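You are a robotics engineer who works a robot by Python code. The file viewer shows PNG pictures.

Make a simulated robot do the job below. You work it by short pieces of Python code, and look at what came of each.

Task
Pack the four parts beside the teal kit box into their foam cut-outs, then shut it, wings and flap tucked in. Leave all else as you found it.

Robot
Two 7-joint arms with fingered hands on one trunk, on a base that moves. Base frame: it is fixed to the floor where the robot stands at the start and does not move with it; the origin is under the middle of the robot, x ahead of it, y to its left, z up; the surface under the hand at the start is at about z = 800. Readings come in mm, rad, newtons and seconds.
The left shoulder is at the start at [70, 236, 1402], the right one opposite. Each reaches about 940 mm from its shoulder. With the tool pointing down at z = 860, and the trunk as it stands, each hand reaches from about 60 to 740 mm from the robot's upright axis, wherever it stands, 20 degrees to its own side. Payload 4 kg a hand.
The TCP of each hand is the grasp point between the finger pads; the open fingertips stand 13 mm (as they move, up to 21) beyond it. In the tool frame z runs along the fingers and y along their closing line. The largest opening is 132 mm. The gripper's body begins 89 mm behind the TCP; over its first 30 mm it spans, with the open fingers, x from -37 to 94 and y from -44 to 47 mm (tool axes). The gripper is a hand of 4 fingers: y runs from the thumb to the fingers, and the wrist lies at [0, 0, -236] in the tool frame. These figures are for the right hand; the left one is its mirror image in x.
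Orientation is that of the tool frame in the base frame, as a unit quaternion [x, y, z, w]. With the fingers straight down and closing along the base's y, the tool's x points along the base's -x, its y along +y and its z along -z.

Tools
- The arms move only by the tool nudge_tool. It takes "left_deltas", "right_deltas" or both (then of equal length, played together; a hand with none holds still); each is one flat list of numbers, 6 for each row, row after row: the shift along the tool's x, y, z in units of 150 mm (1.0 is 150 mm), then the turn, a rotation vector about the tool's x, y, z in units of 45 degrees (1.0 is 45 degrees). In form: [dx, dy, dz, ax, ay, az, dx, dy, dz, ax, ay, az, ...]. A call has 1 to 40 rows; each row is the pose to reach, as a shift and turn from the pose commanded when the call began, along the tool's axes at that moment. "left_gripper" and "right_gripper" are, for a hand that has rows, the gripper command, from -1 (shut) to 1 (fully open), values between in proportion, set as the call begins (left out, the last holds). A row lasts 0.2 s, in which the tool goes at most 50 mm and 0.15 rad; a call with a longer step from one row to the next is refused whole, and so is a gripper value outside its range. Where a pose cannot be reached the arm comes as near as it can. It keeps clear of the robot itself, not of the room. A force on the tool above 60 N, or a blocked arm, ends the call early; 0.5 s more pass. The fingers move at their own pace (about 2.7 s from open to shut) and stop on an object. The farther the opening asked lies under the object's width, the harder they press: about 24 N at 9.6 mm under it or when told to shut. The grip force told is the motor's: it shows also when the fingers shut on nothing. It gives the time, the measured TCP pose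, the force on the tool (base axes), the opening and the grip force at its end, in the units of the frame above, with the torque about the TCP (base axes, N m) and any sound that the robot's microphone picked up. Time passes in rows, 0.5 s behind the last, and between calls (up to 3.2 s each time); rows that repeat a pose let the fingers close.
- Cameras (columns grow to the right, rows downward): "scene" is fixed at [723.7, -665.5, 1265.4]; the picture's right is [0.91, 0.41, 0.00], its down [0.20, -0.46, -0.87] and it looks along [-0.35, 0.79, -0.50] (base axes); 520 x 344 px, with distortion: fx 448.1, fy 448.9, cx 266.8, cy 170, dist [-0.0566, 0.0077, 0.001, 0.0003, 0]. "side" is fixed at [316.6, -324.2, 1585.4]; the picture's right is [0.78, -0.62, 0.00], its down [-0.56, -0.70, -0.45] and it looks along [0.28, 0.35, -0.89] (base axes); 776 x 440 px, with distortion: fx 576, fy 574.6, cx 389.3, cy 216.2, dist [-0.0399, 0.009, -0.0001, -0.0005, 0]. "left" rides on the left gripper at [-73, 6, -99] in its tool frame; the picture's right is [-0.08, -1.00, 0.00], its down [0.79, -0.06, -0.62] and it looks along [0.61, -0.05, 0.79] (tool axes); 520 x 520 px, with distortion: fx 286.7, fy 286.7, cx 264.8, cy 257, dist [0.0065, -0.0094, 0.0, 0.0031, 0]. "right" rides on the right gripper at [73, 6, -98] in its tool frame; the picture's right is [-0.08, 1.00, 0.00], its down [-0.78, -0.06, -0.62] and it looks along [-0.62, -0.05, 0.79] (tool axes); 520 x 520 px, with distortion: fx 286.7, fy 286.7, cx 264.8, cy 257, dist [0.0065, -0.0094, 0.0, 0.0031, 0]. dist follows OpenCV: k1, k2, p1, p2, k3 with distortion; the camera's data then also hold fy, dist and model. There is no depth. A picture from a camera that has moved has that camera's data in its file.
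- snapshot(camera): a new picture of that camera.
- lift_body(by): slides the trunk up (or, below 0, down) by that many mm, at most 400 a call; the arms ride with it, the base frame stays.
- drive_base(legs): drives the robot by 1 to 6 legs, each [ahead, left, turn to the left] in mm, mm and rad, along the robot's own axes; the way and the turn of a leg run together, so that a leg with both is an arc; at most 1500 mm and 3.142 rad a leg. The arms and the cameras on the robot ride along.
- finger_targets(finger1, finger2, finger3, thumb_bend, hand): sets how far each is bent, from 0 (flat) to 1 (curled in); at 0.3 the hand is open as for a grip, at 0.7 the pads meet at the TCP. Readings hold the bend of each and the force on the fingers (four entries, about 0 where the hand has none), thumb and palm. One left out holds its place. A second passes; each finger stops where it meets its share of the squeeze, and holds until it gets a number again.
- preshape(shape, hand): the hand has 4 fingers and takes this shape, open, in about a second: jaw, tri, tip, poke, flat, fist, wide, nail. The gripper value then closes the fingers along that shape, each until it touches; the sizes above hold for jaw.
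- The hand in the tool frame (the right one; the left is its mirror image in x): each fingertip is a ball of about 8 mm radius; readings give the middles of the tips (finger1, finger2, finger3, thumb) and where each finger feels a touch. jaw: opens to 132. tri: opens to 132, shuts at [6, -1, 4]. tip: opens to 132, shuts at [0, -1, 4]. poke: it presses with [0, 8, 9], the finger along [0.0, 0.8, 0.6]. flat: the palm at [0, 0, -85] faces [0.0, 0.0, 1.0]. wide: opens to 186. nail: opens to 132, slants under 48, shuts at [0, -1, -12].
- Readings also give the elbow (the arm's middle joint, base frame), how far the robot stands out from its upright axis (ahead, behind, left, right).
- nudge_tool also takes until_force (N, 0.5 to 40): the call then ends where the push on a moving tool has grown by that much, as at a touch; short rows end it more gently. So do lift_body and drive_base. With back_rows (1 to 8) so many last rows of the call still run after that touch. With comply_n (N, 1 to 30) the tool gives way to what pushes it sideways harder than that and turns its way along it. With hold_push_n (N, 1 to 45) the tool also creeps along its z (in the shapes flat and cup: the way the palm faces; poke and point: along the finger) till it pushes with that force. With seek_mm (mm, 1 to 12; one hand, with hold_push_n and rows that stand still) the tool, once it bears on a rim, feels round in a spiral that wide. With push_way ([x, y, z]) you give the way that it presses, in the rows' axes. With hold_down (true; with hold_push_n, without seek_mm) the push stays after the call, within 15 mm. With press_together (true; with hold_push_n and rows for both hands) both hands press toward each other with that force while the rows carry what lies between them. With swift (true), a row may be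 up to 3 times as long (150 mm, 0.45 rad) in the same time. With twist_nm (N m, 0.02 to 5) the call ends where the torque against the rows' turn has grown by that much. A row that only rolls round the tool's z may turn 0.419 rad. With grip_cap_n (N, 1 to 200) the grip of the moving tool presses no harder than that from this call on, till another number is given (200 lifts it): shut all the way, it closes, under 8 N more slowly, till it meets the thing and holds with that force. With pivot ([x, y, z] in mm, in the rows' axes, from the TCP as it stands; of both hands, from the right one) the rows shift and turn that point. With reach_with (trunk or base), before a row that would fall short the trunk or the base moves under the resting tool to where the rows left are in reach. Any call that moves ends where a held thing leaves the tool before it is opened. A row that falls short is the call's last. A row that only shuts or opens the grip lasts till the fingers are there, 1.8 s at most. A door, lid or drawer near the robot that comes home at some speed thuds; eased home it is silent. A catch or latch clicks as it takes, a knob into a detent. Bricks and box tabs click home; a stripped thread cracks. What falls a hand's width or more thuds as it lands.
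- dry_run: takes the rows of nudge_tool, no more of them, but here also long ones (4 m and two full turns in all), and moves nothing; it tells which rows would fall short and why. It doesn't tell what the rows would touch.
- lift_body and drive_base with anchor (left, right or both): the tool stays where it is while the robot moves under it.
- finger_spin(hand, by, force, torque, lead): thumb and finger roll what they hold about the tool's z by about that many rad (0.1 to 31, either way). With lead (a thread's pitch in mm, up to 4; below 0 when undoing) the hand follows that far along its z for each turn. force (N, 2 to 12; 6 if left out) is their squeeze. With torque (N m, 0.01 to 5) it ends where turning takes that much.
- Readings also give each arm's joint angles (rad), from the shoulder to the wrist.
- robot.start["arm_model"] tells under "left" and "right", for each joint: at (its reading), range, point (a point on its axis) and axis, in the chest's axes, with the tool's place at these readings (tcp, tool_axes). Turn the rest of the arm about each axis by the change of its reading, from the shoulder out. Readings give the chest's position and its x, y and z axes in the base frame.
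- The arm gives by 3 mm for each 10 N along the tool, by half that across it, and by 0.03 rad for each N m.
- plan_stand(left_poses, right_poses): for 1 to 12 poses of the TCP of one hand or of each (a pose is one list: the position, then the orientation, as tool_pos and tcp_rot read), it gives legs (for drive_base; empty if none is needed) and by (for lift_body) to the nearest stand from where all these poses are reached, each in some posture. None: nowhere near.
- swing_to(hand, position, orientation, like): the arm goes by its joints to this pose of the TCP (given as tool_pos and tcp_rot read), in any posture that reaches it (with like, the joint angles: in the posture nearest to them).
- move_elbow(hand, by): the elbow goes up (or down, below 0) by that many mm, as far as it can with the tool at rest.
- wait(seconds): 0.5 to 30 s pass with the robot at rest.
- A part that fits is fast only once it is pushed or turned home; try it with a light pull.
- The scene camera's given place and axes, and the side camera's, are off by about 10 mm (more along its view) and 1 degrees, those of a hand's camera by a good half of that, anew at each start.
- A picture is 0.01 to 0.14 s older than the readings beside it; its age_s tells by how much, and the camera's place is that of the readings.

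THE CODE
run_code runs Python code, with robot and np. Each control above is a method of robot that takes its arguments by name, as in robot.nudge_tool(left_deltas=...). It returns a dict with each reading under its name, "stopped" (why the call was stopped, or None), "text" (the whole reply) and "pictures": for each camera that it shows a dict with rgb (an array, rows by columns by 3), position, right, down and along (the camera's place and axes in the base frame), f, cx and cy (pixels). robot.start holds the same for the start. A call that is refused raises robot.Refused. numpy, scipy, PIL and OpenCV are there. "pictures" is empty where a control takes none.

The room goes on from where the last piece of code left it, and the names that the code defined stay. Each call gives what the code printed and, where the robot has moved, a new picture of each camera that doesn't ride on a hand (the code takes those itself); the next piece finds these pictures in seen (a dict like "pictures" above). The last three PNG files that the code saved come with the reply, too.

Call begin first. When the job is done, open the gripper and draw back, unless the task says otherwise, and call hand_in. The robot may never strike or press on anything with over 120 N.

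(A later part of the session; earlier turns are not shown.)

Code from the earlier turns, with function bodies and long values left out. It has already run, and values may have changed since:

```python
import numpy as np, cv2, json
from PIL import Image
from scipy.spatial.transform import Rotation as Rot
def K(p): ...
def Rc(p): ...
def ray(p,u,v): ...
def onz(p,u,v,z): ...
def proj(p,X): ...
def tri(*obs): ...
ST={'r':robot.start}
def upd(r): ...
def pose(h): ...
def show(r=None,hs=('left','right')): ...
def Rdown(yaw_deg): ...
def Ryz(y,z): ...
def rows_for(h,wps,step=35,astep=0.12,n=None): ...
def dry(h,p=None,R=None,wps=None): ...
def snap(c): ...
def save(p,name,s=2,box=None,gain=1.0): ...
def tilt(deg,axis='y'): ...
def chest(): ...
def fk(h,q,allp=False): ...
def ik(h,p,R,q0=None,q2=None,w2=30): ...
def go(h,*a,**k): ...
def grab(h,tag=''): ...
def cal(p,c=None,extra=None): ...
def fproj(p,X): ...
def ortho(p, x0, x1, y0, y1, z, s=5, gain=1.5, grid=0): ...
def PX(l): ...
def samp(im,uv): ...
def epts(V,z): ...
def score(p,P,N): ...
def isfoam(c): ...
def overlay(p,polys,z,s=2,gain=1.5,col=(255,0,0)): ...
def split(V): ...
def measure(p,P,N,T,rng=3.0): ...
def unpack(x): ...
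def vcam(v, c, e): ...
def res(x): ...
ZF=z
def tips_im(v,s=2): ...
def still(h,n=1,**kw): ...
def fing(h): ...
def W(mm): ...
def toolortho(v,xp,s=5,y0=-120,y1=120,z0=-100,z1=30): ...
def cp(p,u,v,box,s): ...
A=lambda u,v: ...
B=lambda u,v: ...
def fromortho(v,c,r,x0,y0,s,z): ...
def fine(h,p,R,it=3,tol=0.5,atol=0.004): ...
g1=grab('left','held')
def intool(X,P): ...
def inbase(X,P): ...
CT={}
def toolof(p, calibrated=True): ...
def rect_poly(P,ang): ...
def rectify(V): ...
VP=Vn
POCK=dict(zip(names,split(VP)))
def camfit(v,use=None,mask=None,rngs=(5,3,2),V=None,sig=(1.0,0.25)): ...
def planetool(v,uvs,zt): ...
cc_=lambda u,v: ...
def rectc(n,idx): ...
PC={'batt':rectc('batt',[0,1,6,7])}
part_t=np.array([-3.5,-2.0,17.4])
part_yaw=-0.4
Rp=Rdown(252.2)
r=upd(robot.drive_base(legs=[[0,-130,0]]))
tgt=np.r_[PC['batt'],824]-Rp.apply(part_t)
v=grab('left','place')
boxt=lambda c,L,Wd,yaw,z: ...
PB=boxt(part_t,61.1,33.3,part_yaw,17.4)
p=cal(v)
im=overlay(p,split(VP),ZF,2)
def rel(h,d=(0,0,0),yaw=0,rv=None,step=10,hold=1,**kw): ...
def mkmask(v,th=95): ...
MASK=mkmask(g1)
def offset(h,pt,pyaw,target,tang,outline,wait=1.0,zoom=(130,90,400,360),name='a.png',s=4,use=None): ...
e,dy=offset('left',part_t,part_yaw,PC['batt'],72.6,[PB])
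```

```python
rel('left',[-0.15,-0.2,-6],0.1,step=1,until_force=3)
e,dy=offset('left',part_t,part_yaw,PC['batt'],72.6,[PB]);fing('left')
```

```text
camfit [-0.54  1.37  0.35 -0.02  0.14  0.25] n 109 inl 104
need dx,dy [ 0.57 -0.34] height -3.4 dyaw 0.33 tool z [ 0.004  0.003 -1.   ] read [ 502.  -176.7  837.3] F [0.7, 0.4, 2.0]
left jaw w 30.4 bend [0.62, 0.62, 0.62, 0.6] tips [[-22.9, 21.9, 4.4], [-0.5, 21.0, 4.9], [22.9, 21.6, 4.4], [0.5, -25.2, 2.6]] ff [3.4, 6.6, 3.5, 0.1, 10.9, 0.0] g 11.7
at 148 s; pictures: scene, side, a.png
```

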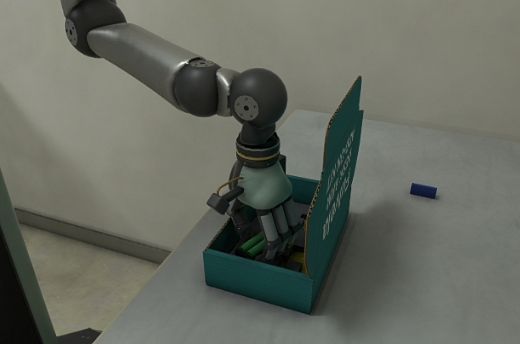

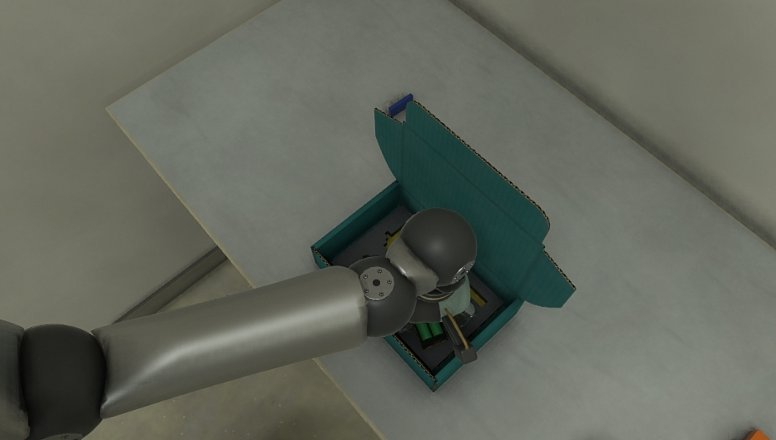

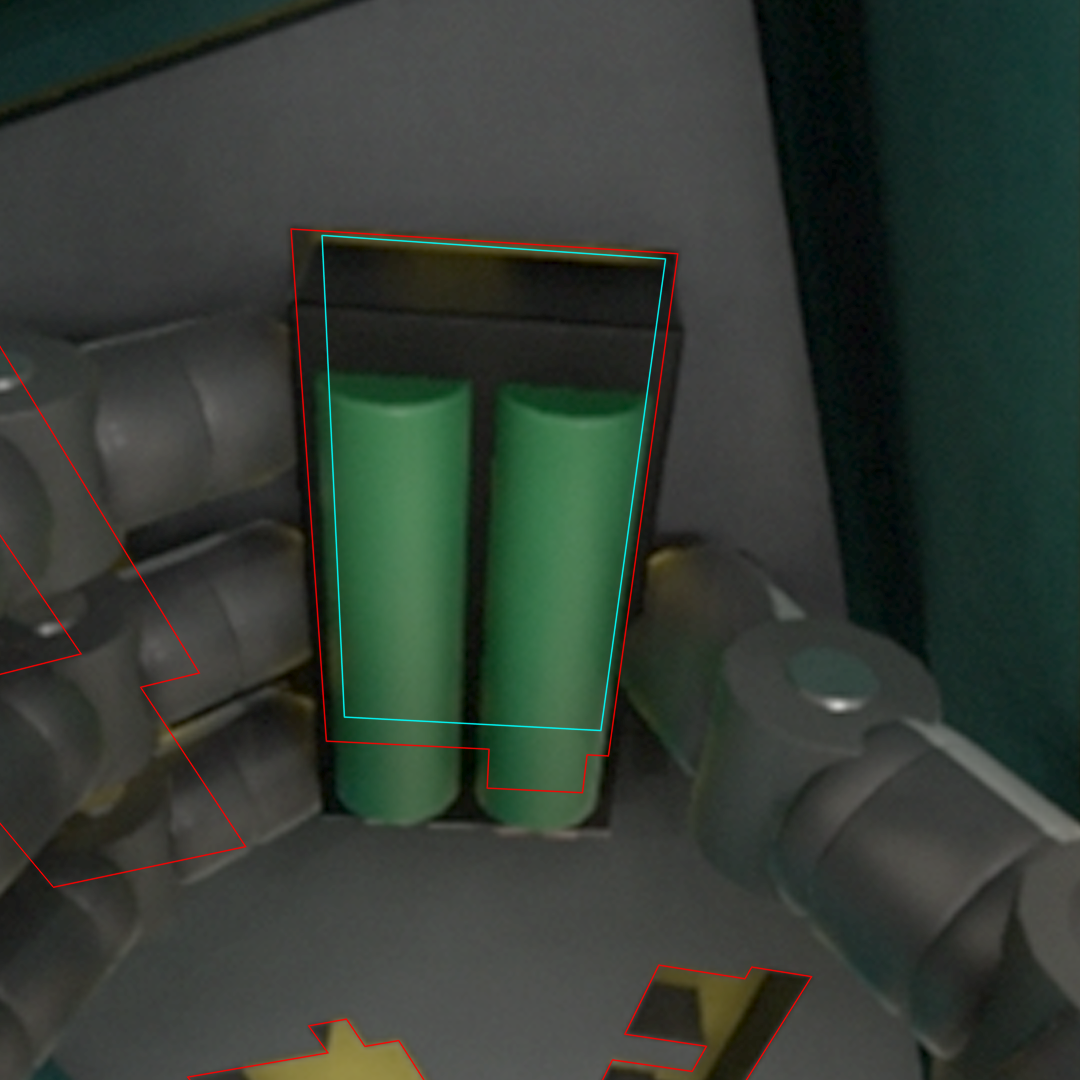

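```python
rel('left',[0.3,-0.2,0.8])
r=still('left',5,grip=W(38));fing('left');show(hs=('left',));print([l for l in r['text'].split('\n') if ':' not in l or 'sound' in l])
rel('left',[1,0,20],step=5)
rel('left',[0,0,50],step=20)
still('left',1,grip=W(90));upd(robot.wait(seconds=0.5))
v=grab('left','chk');MASK0=None
p=camfit(v,use=['fork','servo','sens'])
Image.fromarray(overlay(p,split(VP),ZF,4)[250:1400,450:1600]).save('a.png')
save(snap('scene'),'b.png',6,(195,160,340,320),gain=1.7)
```

```text
left jaw w 37.6 bend [0.59, 0.59, 0.59, 0.58] tips [[-23.5, 26.0, 4.8], [0.3, 25.9, 6.0], [23.9, 26.0, 6.6], [-0.5, -28.7, 3.4]] ff [0.0, 1.6, 1.2, 0.0, 0.0, 0.1] g 0.0
t 150.7 stopped None
  left [503.0, -177.2, 836.6] y [ 0.95  -0.313  0.002] z [ 0.003  0.002 -1.   ] F [0.4, 0.3, 2.1] w 37.6 g 0.0 q [0.171, -0.073, -0.344, 1.358, 0.387, -1.532, -0.354]
[]
camfit [-1.01  1.51  0.23  0.06  0.1   0.19] n 207 inl 190
at 155 s; pictures: scene, side, a.png, b.png
```

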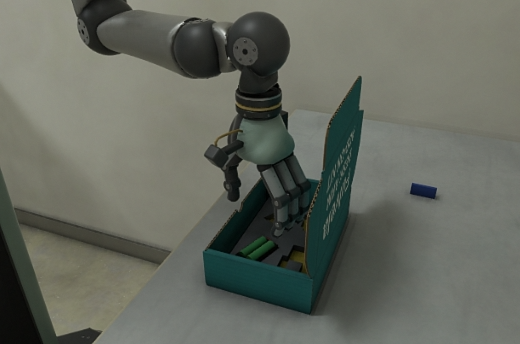

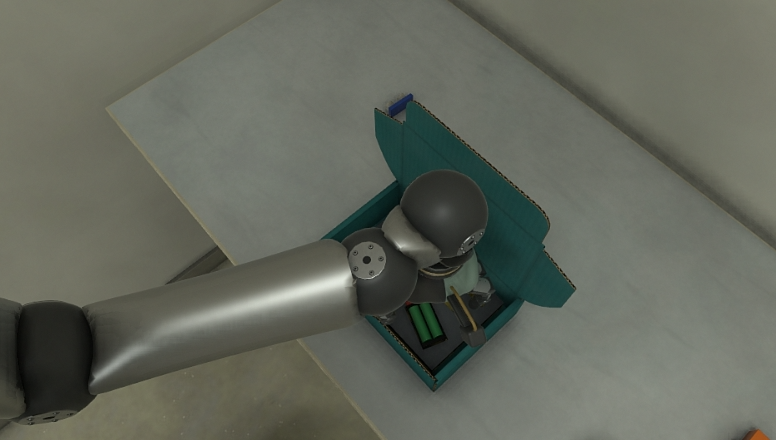

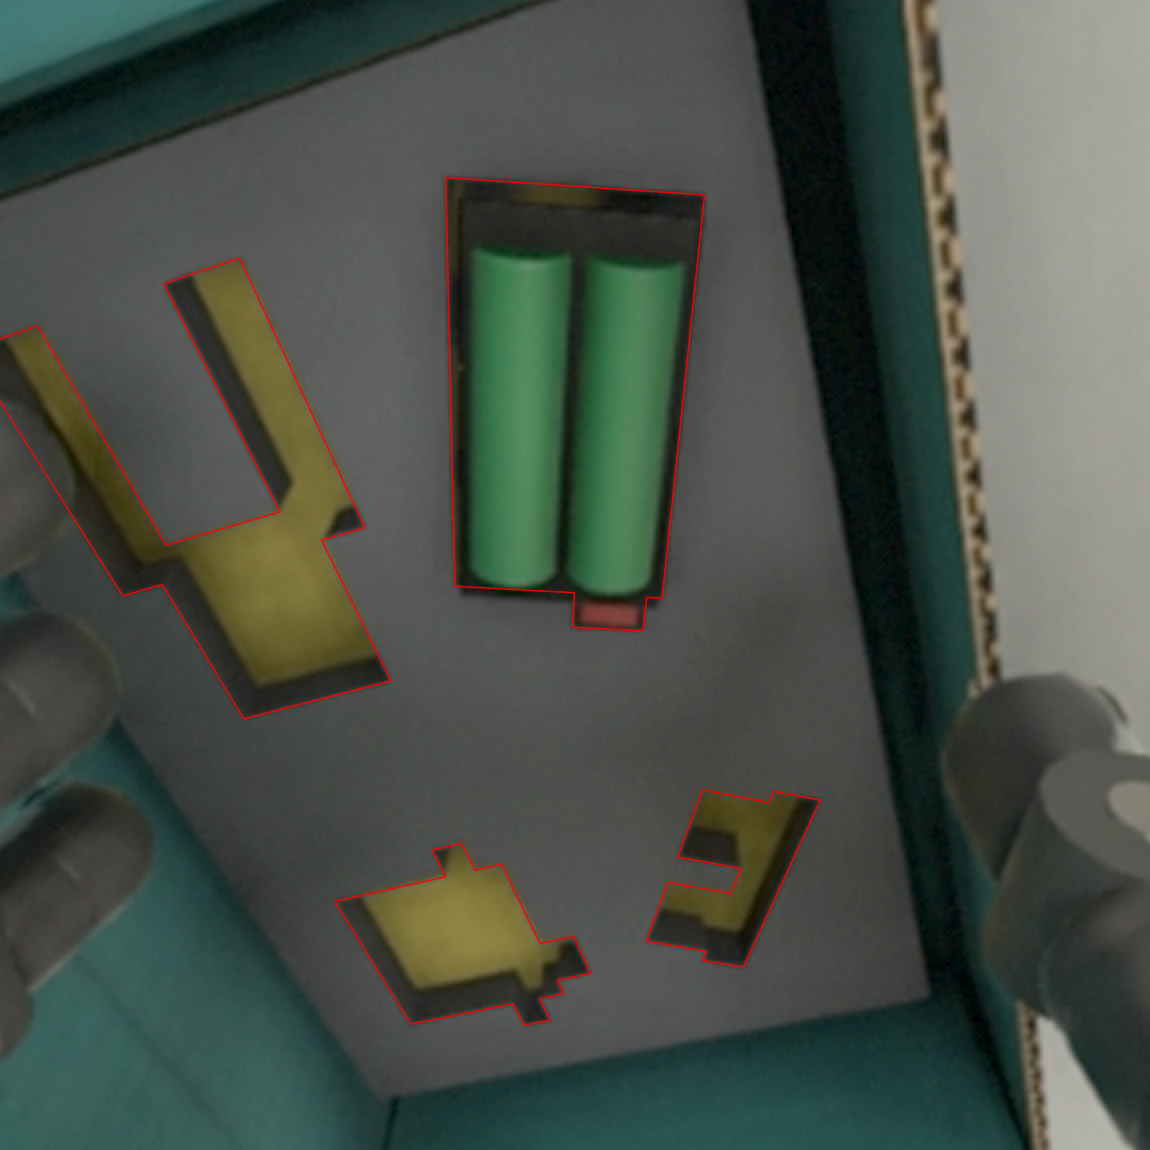

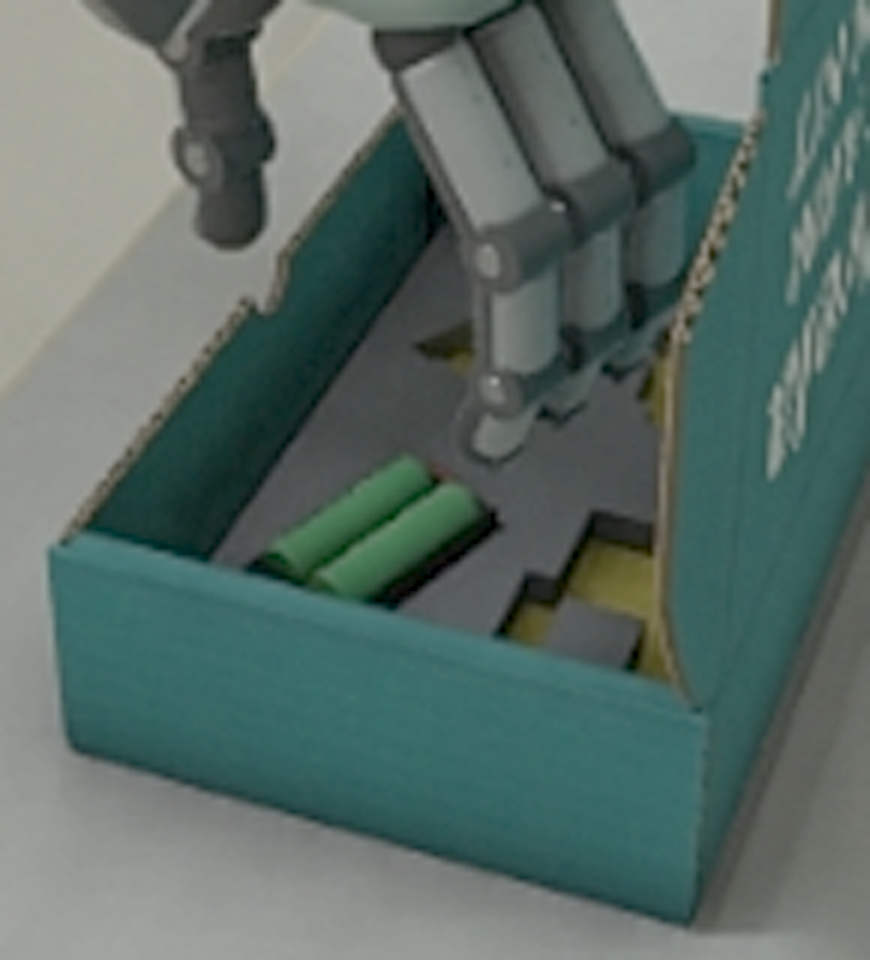

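```python
go('left',wps=[([480,-170,950],None),([450,-30,960],Rdown(180))])
r=upd(robot.drive_base(legs=[[0,230,0]]));show();print(r['robot x, y, heading'])
go('left',[480,200,930],Rdown(180))
go('right',pose('right')[0]+[-80,0,0])
r=upd(robot.drive_base(legs=[[90,0,0]]));show();print(r['robot x, y, heading'])
still('left',1,grip=W(110))
go('left',wps=[([690,190,900],Rdown(180)),([705,160,880],Rdown(180))]);upd(robot.wait(seconds=0.5));s1=grab('left','sens')
save(s1,'a.png',2,gain=1.4)
```

```text
t 158.2 stopped None
  left [451.2, -29.1, 960.9] y [ 0.004 -1.     0.006] z [ 0.    -0.006 -1.   ] F [-0.4, -1.1, -0.3] w 87.5 g 0.0 q [-0.003, -0.009, 0.058, 1.922, -0.01, -1.916, -1.614]
t 160.6 stopped None
  left [452.7, 199.8, 960.1] y [ 0.004 -1.     0.004] z [ 0.    -0.004 -1.   ] F [-0.1, -0.4, 0.1] w 87.5 g 0.1 q [-0.003, -0.007, 0.054, 1.922, -0.01, -1.916, -1.609]
  right [538.2, -521.8, 929.9] y [ 0.008  1.    -0.002] z [ 0.004 -0.002 -1.   ] F [-0.2, -0.3, 0.4] w 132.1 g 0.1 q [0.351, 0.182, 0.38, 1.328, 0.201, -1.719, -2.183]
[4.1, -53.2, -0.004]
t 162.0 stopped None
  left [478.8, 200.4, 931.1] y [ 0.002 -1.     0.002] z [ 0.    -0.002 -1.   ] F [0.4, -0.3, 0.0] w 87.5 g 0.0 q [0.054, -0.003, 0.056, 1.775, -0.014, -1.827, -1.606]
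t 163.2 stopped None
  right [456.9, -523.7, 927.4] y [ 0.008  1.    -0.002] z [ 0.004 -0.002 -1.   ] F [-0.7, 0.5, 0.4] w 132.1 g 0.0 q [0.143, 0.117, 0.48, 1.611, 0.175, -1.789, -2.231]
t 165.0 stopped None
  left [569.6, 201.1, 931.5] y [ 0.    -1.     0.002] z [-0.002 -0.002 -1.   ] F [-0.1, -0.4, -0.3] w 87.5 g 0.0 q [0.054, -0.003, 0.056, 1.775, -0.014, -1.827, -1.607]
  right [546.2, -523.5, 928.2] y [ 0.008  1.    -0.002] z [ 0.002 -0.002 -1.   ] F [-0.6, 0.2, 0.2] w 132.1 g 0.1 q [0.141, 0.119, 0.482, 1.614, 0.175, -1.792, -2.231]
[89.6, -52.6, -0.003]
t 167.8 stopped None
  left [704.4, 158.8, 880.9] y [ 0.002 -1.    -0.   ] z [-0.002 -0.    -1.   ] F [-0.4, -0.4, 0.9] w 109.8 g 0.0 q [0.463, -0.017, -0.033, 1.093, -0.009, -1.555, -1.518]
at 168 s; pictures: scene, side, a.png
```

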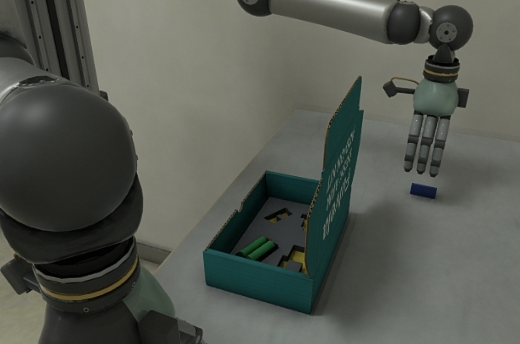

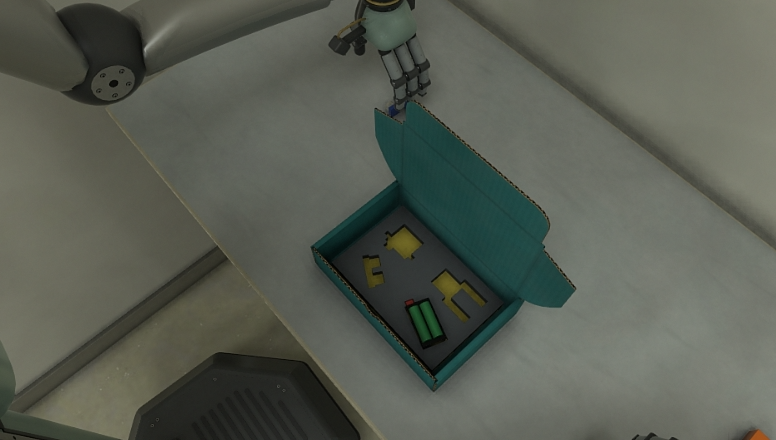

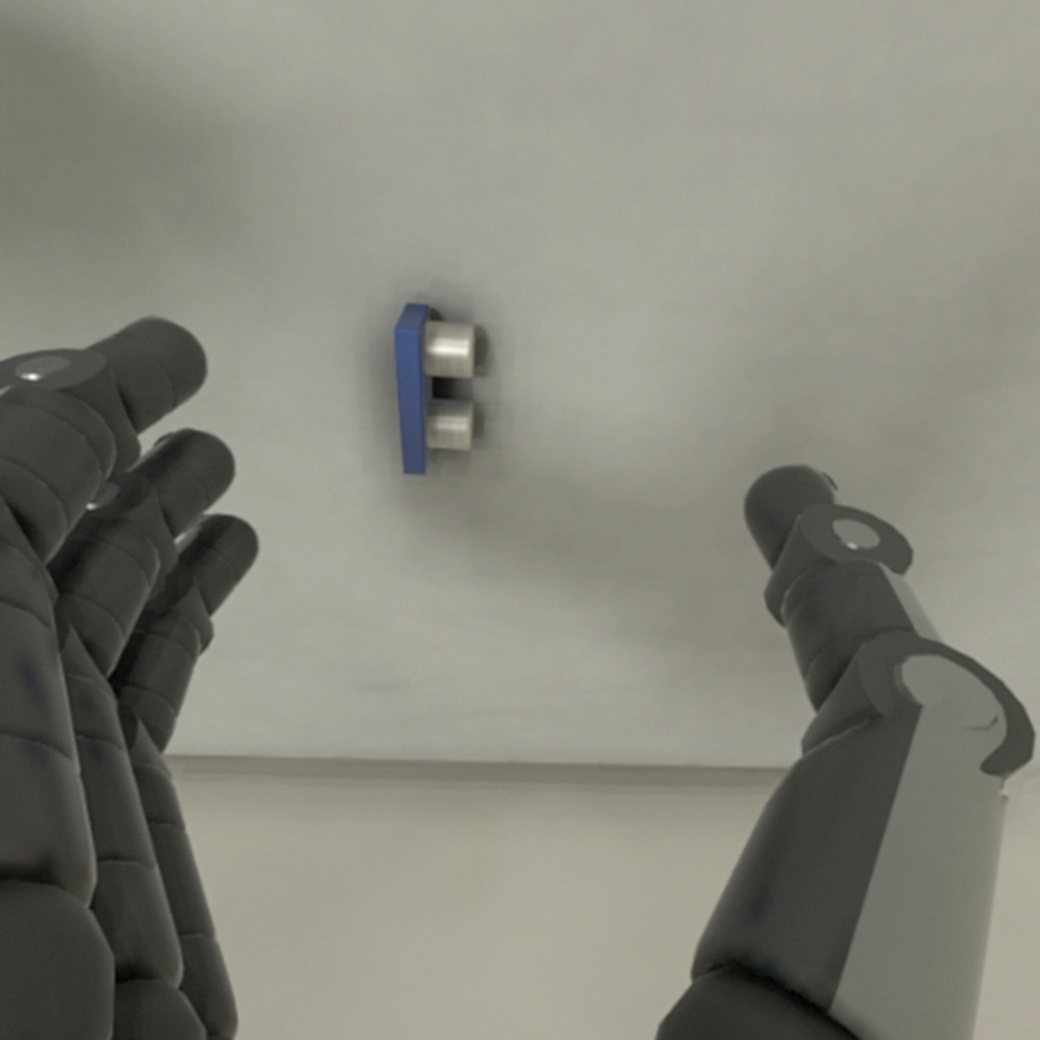

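```python
go('left',[705,150,870],Rdown(250));upd(robot.wait(seconds=0.5));s2=grab('left','sens')
go('left',[705,150,870],Rdown(310),quiet=True)
go('left',[700,148,860],Rdown(362));upd(robot.wait(seconds=0.5));s3=grab('left','sens')
go('left',[700,148,860],Rdown(410));upd(robot.wait(seconds=0.5));s4=grab('left','sens')
SV=(s1,s2,s3,s4)
ims=[ortho(cal(v),665,750,110,185,820,8,grid=20,gain=1.2) for v in SV]
Image.fromarray(np.vstack([np.hstack(ims[:2]),np.hstack(ims[2:])])).save('a.png')
```

```text
t 171.1 stopped None
  left [706.5, 149.3, 869.5] y [ 0.942 -0.336 -0.001] z [-0.002 -0.001 -1.   ] F [-0.4, -0.3, 0.1] w 109.8 g 0.1 q [0.522, -0.103, -0.059, 0.96, 0.62, -1.466, -0.853]
t 175.8 stopped None
  left [701.2, 149.3, 862.0] y [-0.032  0.999 -0.002] z [-0.006 -0.002 -1.   ] F [0.5, -0.1, 0.1] w 109.8 g 0.0 q [0.723, -0.281, 0.368, 0.703, 1.147, -1.077, 0.4]
t 178.9 stopped None
  left [700.3, 147.7, 858.4] y [-0.765  0.643 -0.006] z [ 0.007 -0.001 -1.   ] F [-0.3, -0.8, 0.3] w 109.8 g 0.1 q [0.712, -0.295, 0.401, 0.733, 1.152, -1.051, 1.21]
at 179 s; pictures: scene, side, a.png
```

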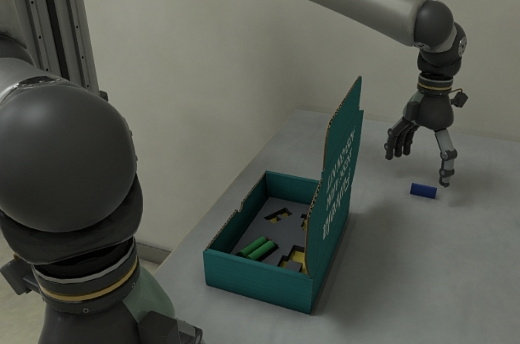

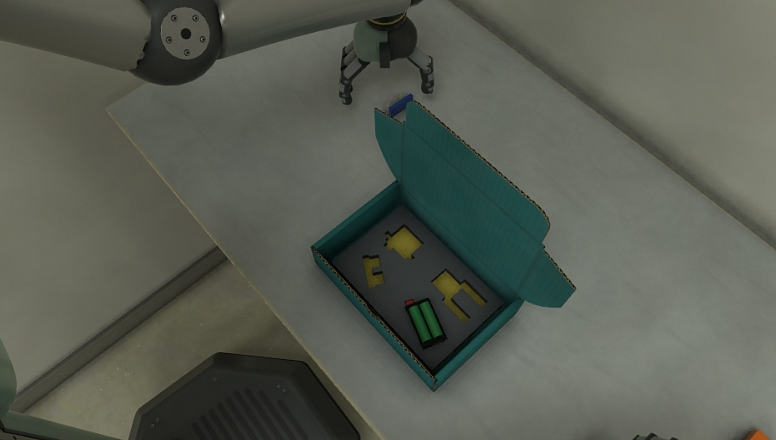

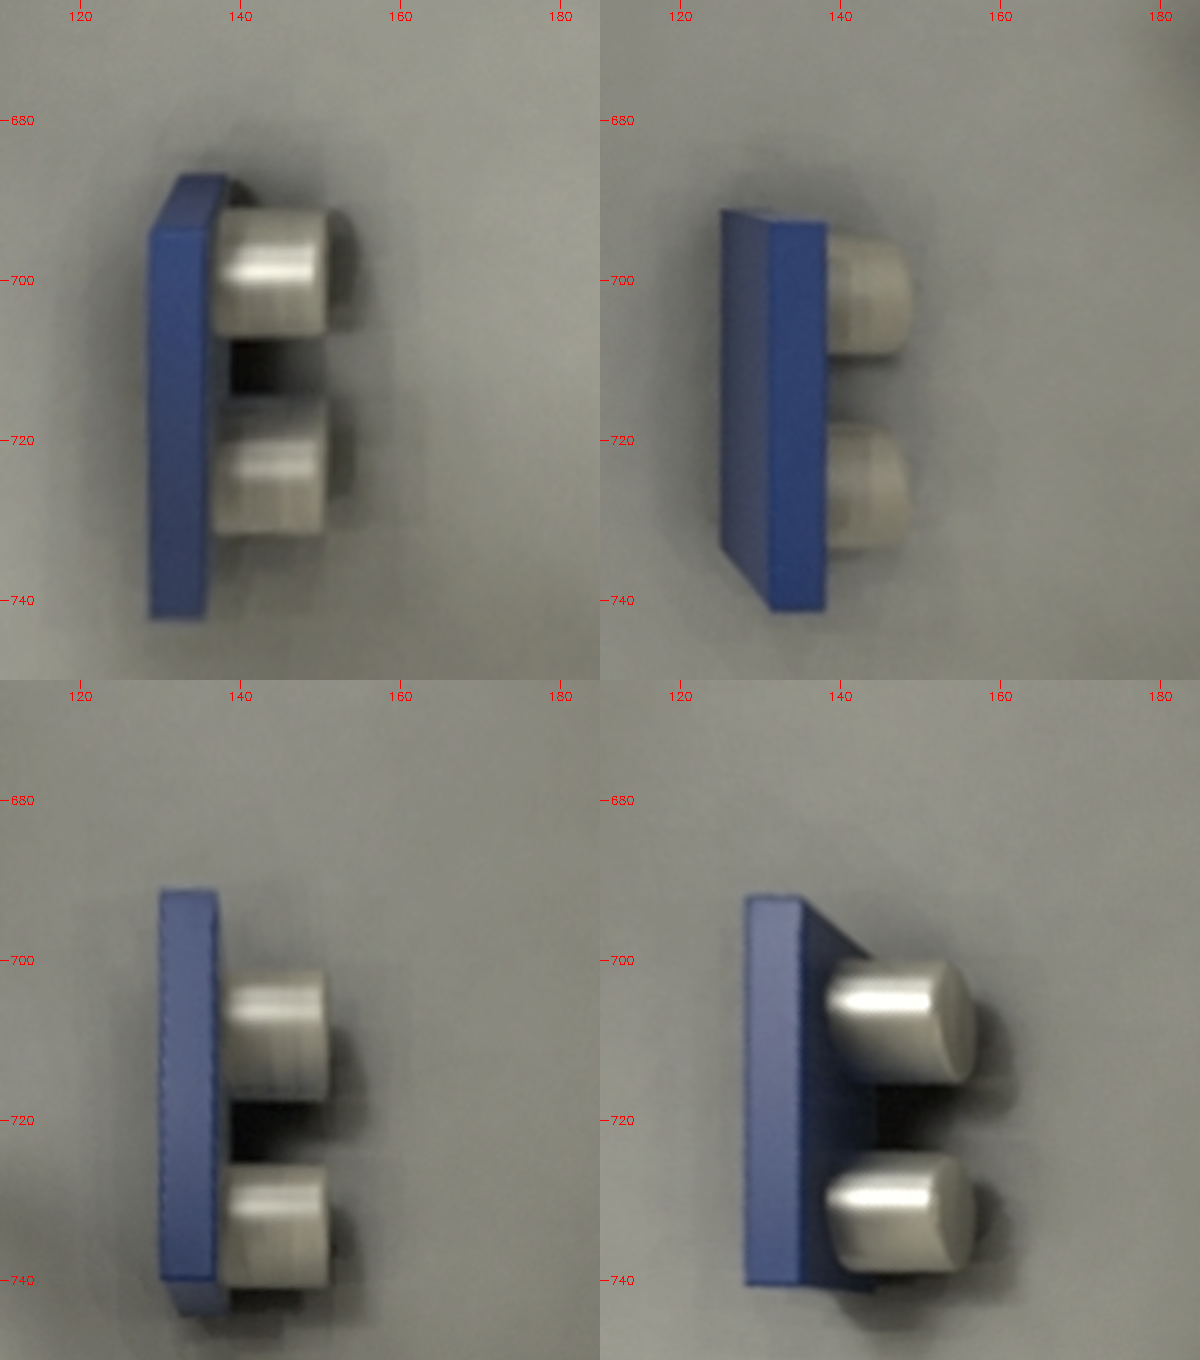

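```python
cs=[[(149,231),(206,231),(206,619),(149,619)],[(170,222),(226,222),(226,611),(170,611)],[(160,210),(217,210),(217,600),(160,600)],[(145,216),(201,216),(201,606),(145,606)]]
SB=[]
for k in range(4):
    X,e=tri(*[fromortho(v,*cs[i][k],665,110,8,820) for i,v in enumerate(SV)]);print(X,e);SB.append(X)
SB=np.array(SB);print(SB.mean(0))
# can face centres
print(tri(fromortho(s1,327,273,665,110,8,820),fromortho(s3,327,355,665,110,8,820),fromortho(s4,953-600,1022-680,665,110,8,820)))
print(tri(fromortho(s1,327,465,665,110,8,820),fromortho(s3,327,546,665,110,8,820),fromortho(s4,953-600,1212-680,665,110,8,820)))
print(tri(fromortho(s1,180,174,665,110,8,820),fromortho(s2,121,210,665,110,8,820)))
print(ST['r']['left_elbow'])
```

```text
[692.8 129.9 822.9] [0.7, 0.5, 0.5, 0.4]
[692.8 136.8 822.9] [0.6, 0.5, 0.6, 0.4]
[740.5 136.9 822.8] [0.6, 0.5, 0.6, 0.5]
[740.5 129.9 822.8] [0.7, 0.5, 0.5, 0.4]
[716.65  133.375 822.85 ]
(array([704.1, 150.4, 808.7]), [0.3, 0.6, 0.4])
(array([729.9, 150.4, 808.7]), [0.4, 0.6, 0.4])
(array([692.4, 129.6, 804. ]), [0.1, 0.1])
[403.5, 92.2, 1216.8]
at 179 s; pictures: none, as the robot has not moved
```

```python
gR=Rdown(360);gp=np.array([704.1,141.5,818.5])
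go('left',gp+[0,0,40],gR)
still('left',1,grip=W(40),grip_cap_n=8)
upd(robot.finger_targets(hand='left',finger1=0.5,finger3=0.5));fing('left')
go('left',gp+[0,0,15],gR,step=8,quiet=True);upd(robot.wait(seconds=0.5))
v=grab('left','pre');print(toolof(cal(v))[0],pose('left')[0])
Image.fromarray(overlay(cal(v),[SB],0,3)[350:1100,380:1150]).save('a.png')
```

```text
t 181.4 stopped None
  left [703.2, 141.8, 861.3] y [0.002 1.    0.002] z [-0.002  0.002 -1.   ] F [0.2, -0.2, -1.1] w 109.8 g 0.0 q [0.632, -0.222, 0.127, 0.785, 1.0, -1.267, 0.62]
left fingers w 58.5 bend [0.51, 0.58, 0.52, 0.58] tips [[-23.6, 40.5, 5.2], [-0.2, 28.4, 5.1], [22.8, 38.1, 6.1], [-0.1, -30.6, 4.0]] ff [0.0, 0.0, 0.1, 0.0, 0.1, 0.0] g 0.0
[706.593 143.764 832.65 ] [705.2 142.8 831.9]
at 187 s; pictures: scene, side, a.png
```

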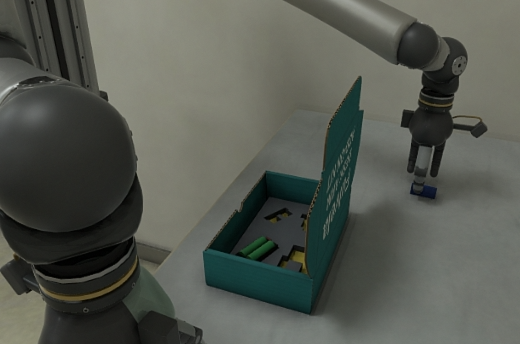

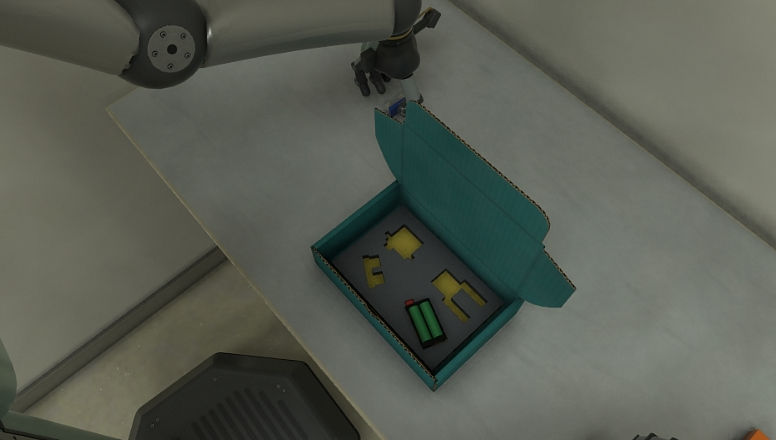

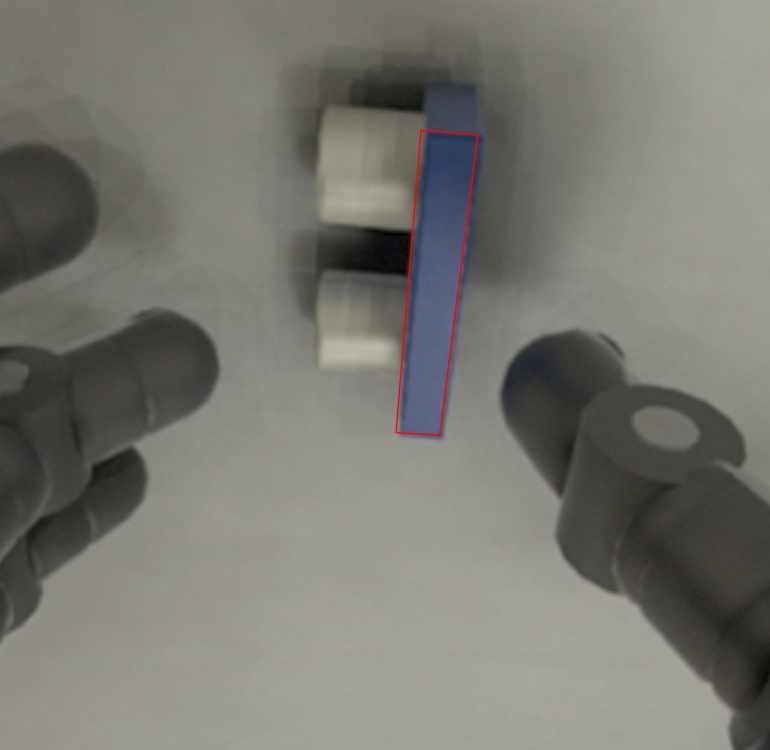

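```python
CT['left']=(np.array([-72.7,5.7,-99.2]),CT['left'][1]);CT['right']=(np.array([72.9,5.7,-97.7]),CT['right'][1])
def where(h,wait=0.5):
    if wait: upd(robot.wait(seconds=wait))
    v=grab(h,'w');P=toolof(cal(v));return (P[0]+pose(h)[0])/2,P[1],v
def servo_to(h,p,R,n=2,tol=0.6,step=4):
    for i in range(n+1):
        q,Q,v=where(h);d=np.array(p)-q;rv=(R*Q.inv()).as_rotvec()
        print('err',d.round(2),rv.round(4))
        if i==n or (np.abs(d).max()<tol and np.abs(rv).max()<0.006):break
        rel(h,d,rv=rv,step=step)
    return v
v=servo_to('left',gp+[0.3,-0.3,0],gR,2)
Image.fromarray(overlay(cal(v),[SB],0,3)[350:1100,380:1150]).save('a.png')
```

```text
err [ -1.27  -1.58 -13.92] [ 0.001 -0.002 -0.003]
err [ 0.16 -0.52  1.41] [-0.005  0.003 -0.   ]
err [1.23 0.12 0.92] [-0.005  0.004 -0.001]
at 190 s; pictures: scene, side, a.png
```

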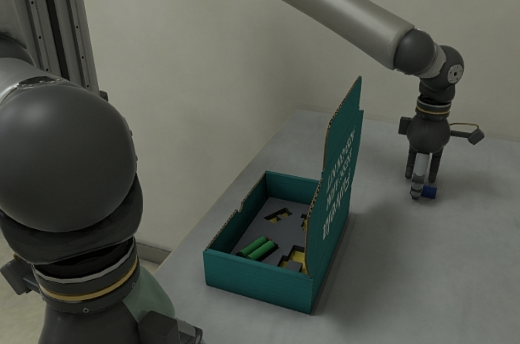

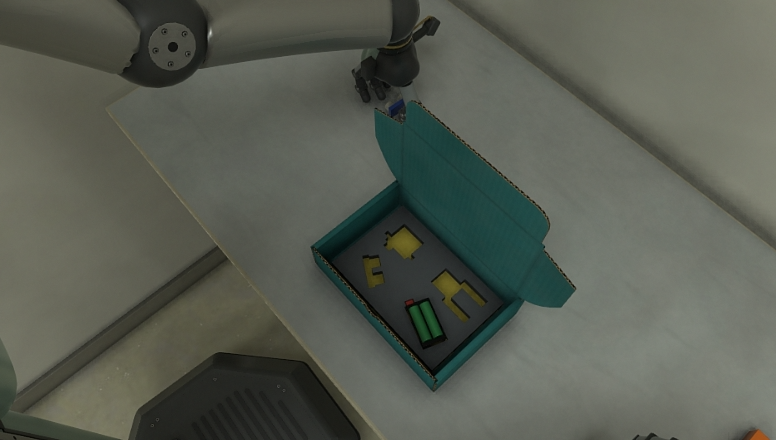

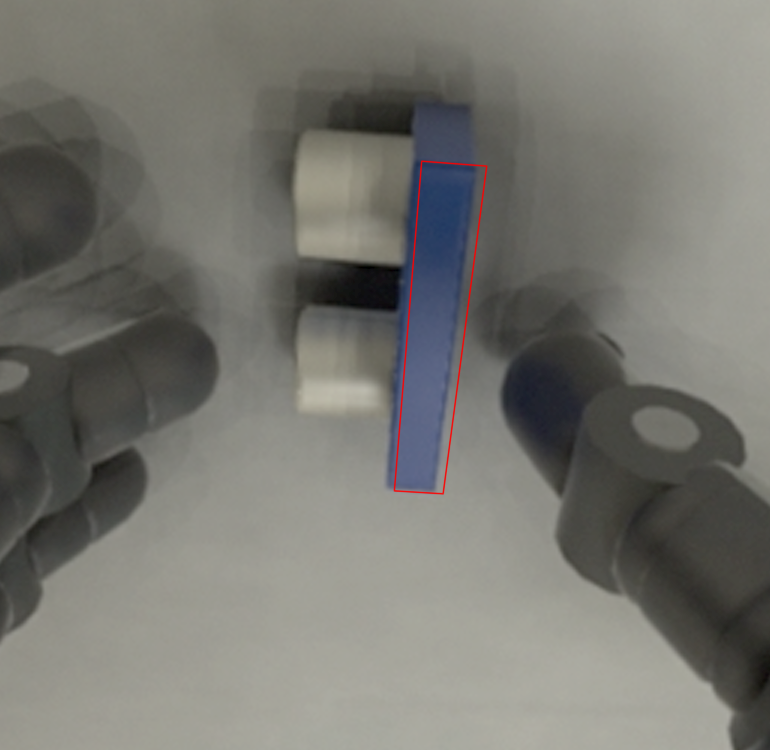

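```python
rel('left',[0.8,-1.5,0.7])
upd(robot.finger_targets(hand='left',finger2=0.62,thumb_bend=0.62));fing('left')
q,Q,v0=where('left')
upd(robot.finger_targets(hand='left',finger2=0.72,thumb_bend=0.72));fing('left')
still('left',3);fing('left')
q,Q,g0=where('left');GP0=(q,Q);print(q)
rel('left',[0,0,30],step=5);fing('left')
q,Q,g1=where('left')
save(np.hstack([v['rgb'][110:350,160:340] for v in(v0,g0,g1)]),'a.png',2.8,gain=1.3)
save(snap('scene'),'b.png',8,(385,140,465,220),gain=1.5)
```

```text
left fingers w 53.2 bend [0.5, 0.62, 0.5, 0.62] tips [[-22.9, 41.4, 4.7], [-0.3, 21.2, 5.0], [22.6, 40.6, 5.7], [-0.2, -23.0, 4.0]] ff [0.0, 0.0, 0.0, 0.0, 0.0, 0.1] g 0.0
left fingers w 46.0 bend [0.5, 0.62, 0.5, 0.67] tips [[-22.9, 41.4, 4.7], [0.6, 19.6, 7.5], [22.6, 40.6, 5.7], [-0.8, -15.0, 4.1]] ff [0.1, 3.0, 0.1, 0.0, 3.4, 0.0] g 2.6
left fingers w 46.0 bend [0.5, 0.63, 0.5, 0.67] tips [[-22.9, 41.4, 4.7], [0.4, 20.5, 6.2], [22.6, 40.6, 5.7], [-0.8, -15.0, 4.1]] ff [0.0, 3.4, 0.0, 0.0, 3.6, 0.0] g 3.5
[704.538 139.529 819.978]
left fingers w 46.0 bend [0.5, 0.63, 0.5, 0.67] tips [[-22.9, 41.4, 4.7], [0.4, 20.5, 6.2], [22.6, 40.6, 5.7], [-0.8, -15.0, 4.1]] ff [0.0, 3.4, 0.0, 0.1, 3.4, 0.1] g 3.7
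at 197 s; pictures: scene, side, a.png, b.png
```

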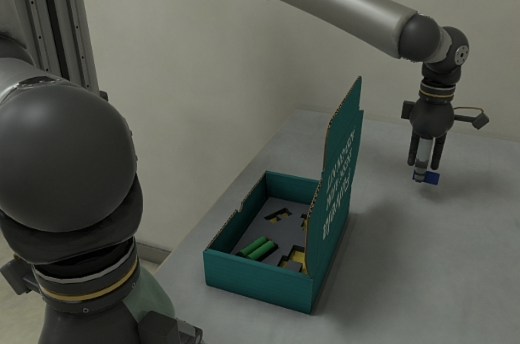

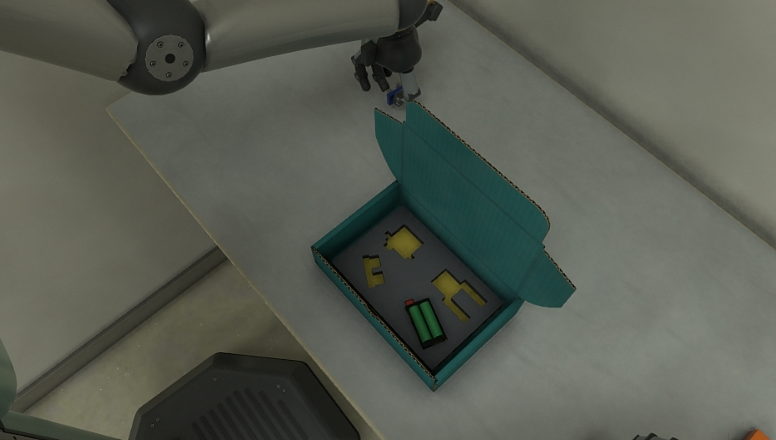

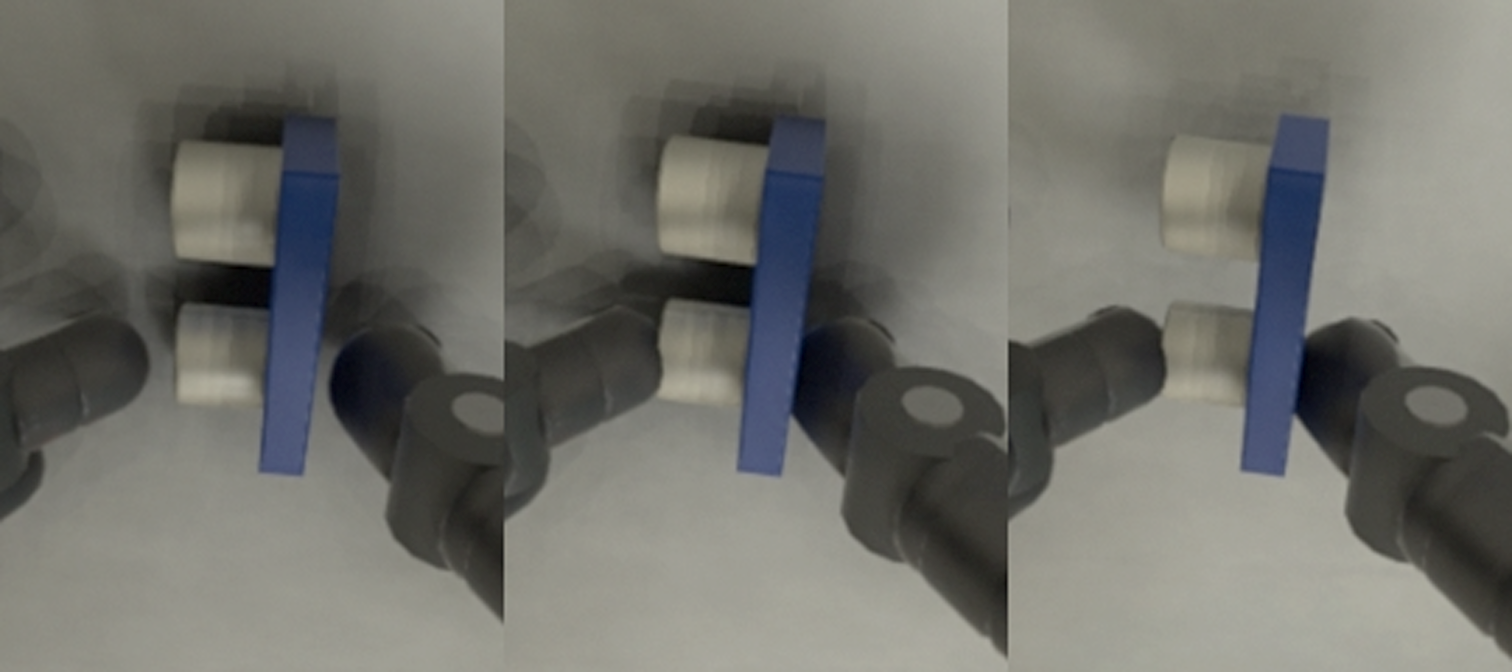

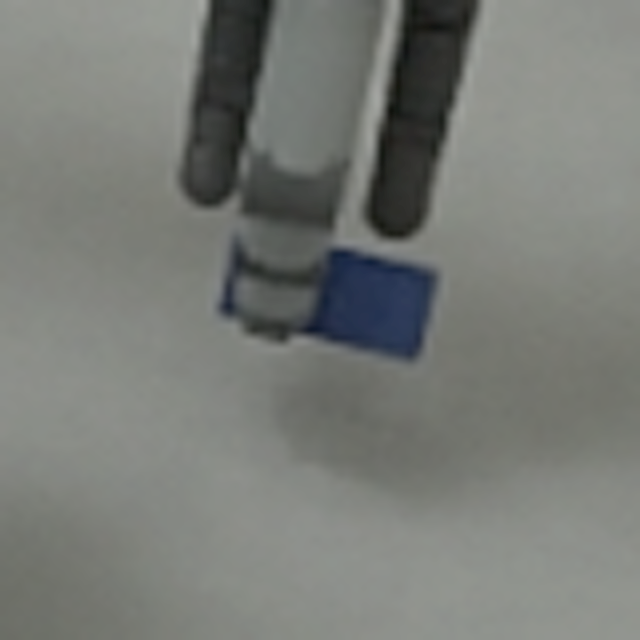

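```python
go('left',wps=[([700,160,900],Rdown(360)),([640,210,930],Rdown(300)),([540,200,940],Rdown(243))],step=25,astep=0.1)
r=upd(robot.drive_base(legs=[[-80,0,0]]));show();print(r['robot x, y, heading'])
q,Q,g1=where('left');fing('left')
save(g1,'a.png',6,(200,130,320,310),gain=1.3)
```

```text
t 202.3 stopped None
  left [541.0, 199.9, 939.9] y [ 0.891 -0.454  0.   ] z [ 0.  0. -1.] F [0.6, 0.0, 0.1] w 45.9 g 3.8 q [0.014, 0.175, -0.199, 1.854, 0.606, -1.881, -0.848]
t 204.0 stopped None
  left [458.7, 201.6, 938.3] y [ 0.892 -0.453  0.004] z [ 0.004 -0.002 -1.   ] F [0.3, 0.1, -0.2] w 45.9 g 3.4 q [0.014, 0.171, -0.195, 1.852, 0.606, -1.878, -0.853]
  right [463.7, -523.6, 929.8] y [ 0.008  1.    -0.002] z [ 0.004 -0.002 -1.   ] F [-0.1, 0.4, 0.6] w 132.1 g 0.1 q [0.143, 0.119, 0.48, 1.609, 0.175, -1.789, -2.231]
[12.2, -54.0, -0.001]
left fingers w 45.9 bend [0.5, 0.63, 0.5, 0.67] tips [[-22.9, 41.4, 4.7], [0.4, 20.5, 6.2], [22.6, 40.6, 5.7], [-0.8, -15.0, 4.1]] ff [0.1, 3.3, 0.0, 0.0, 3.3, 0.0] g 4.0
at 204 s; pictures: scene, side, a.png
```

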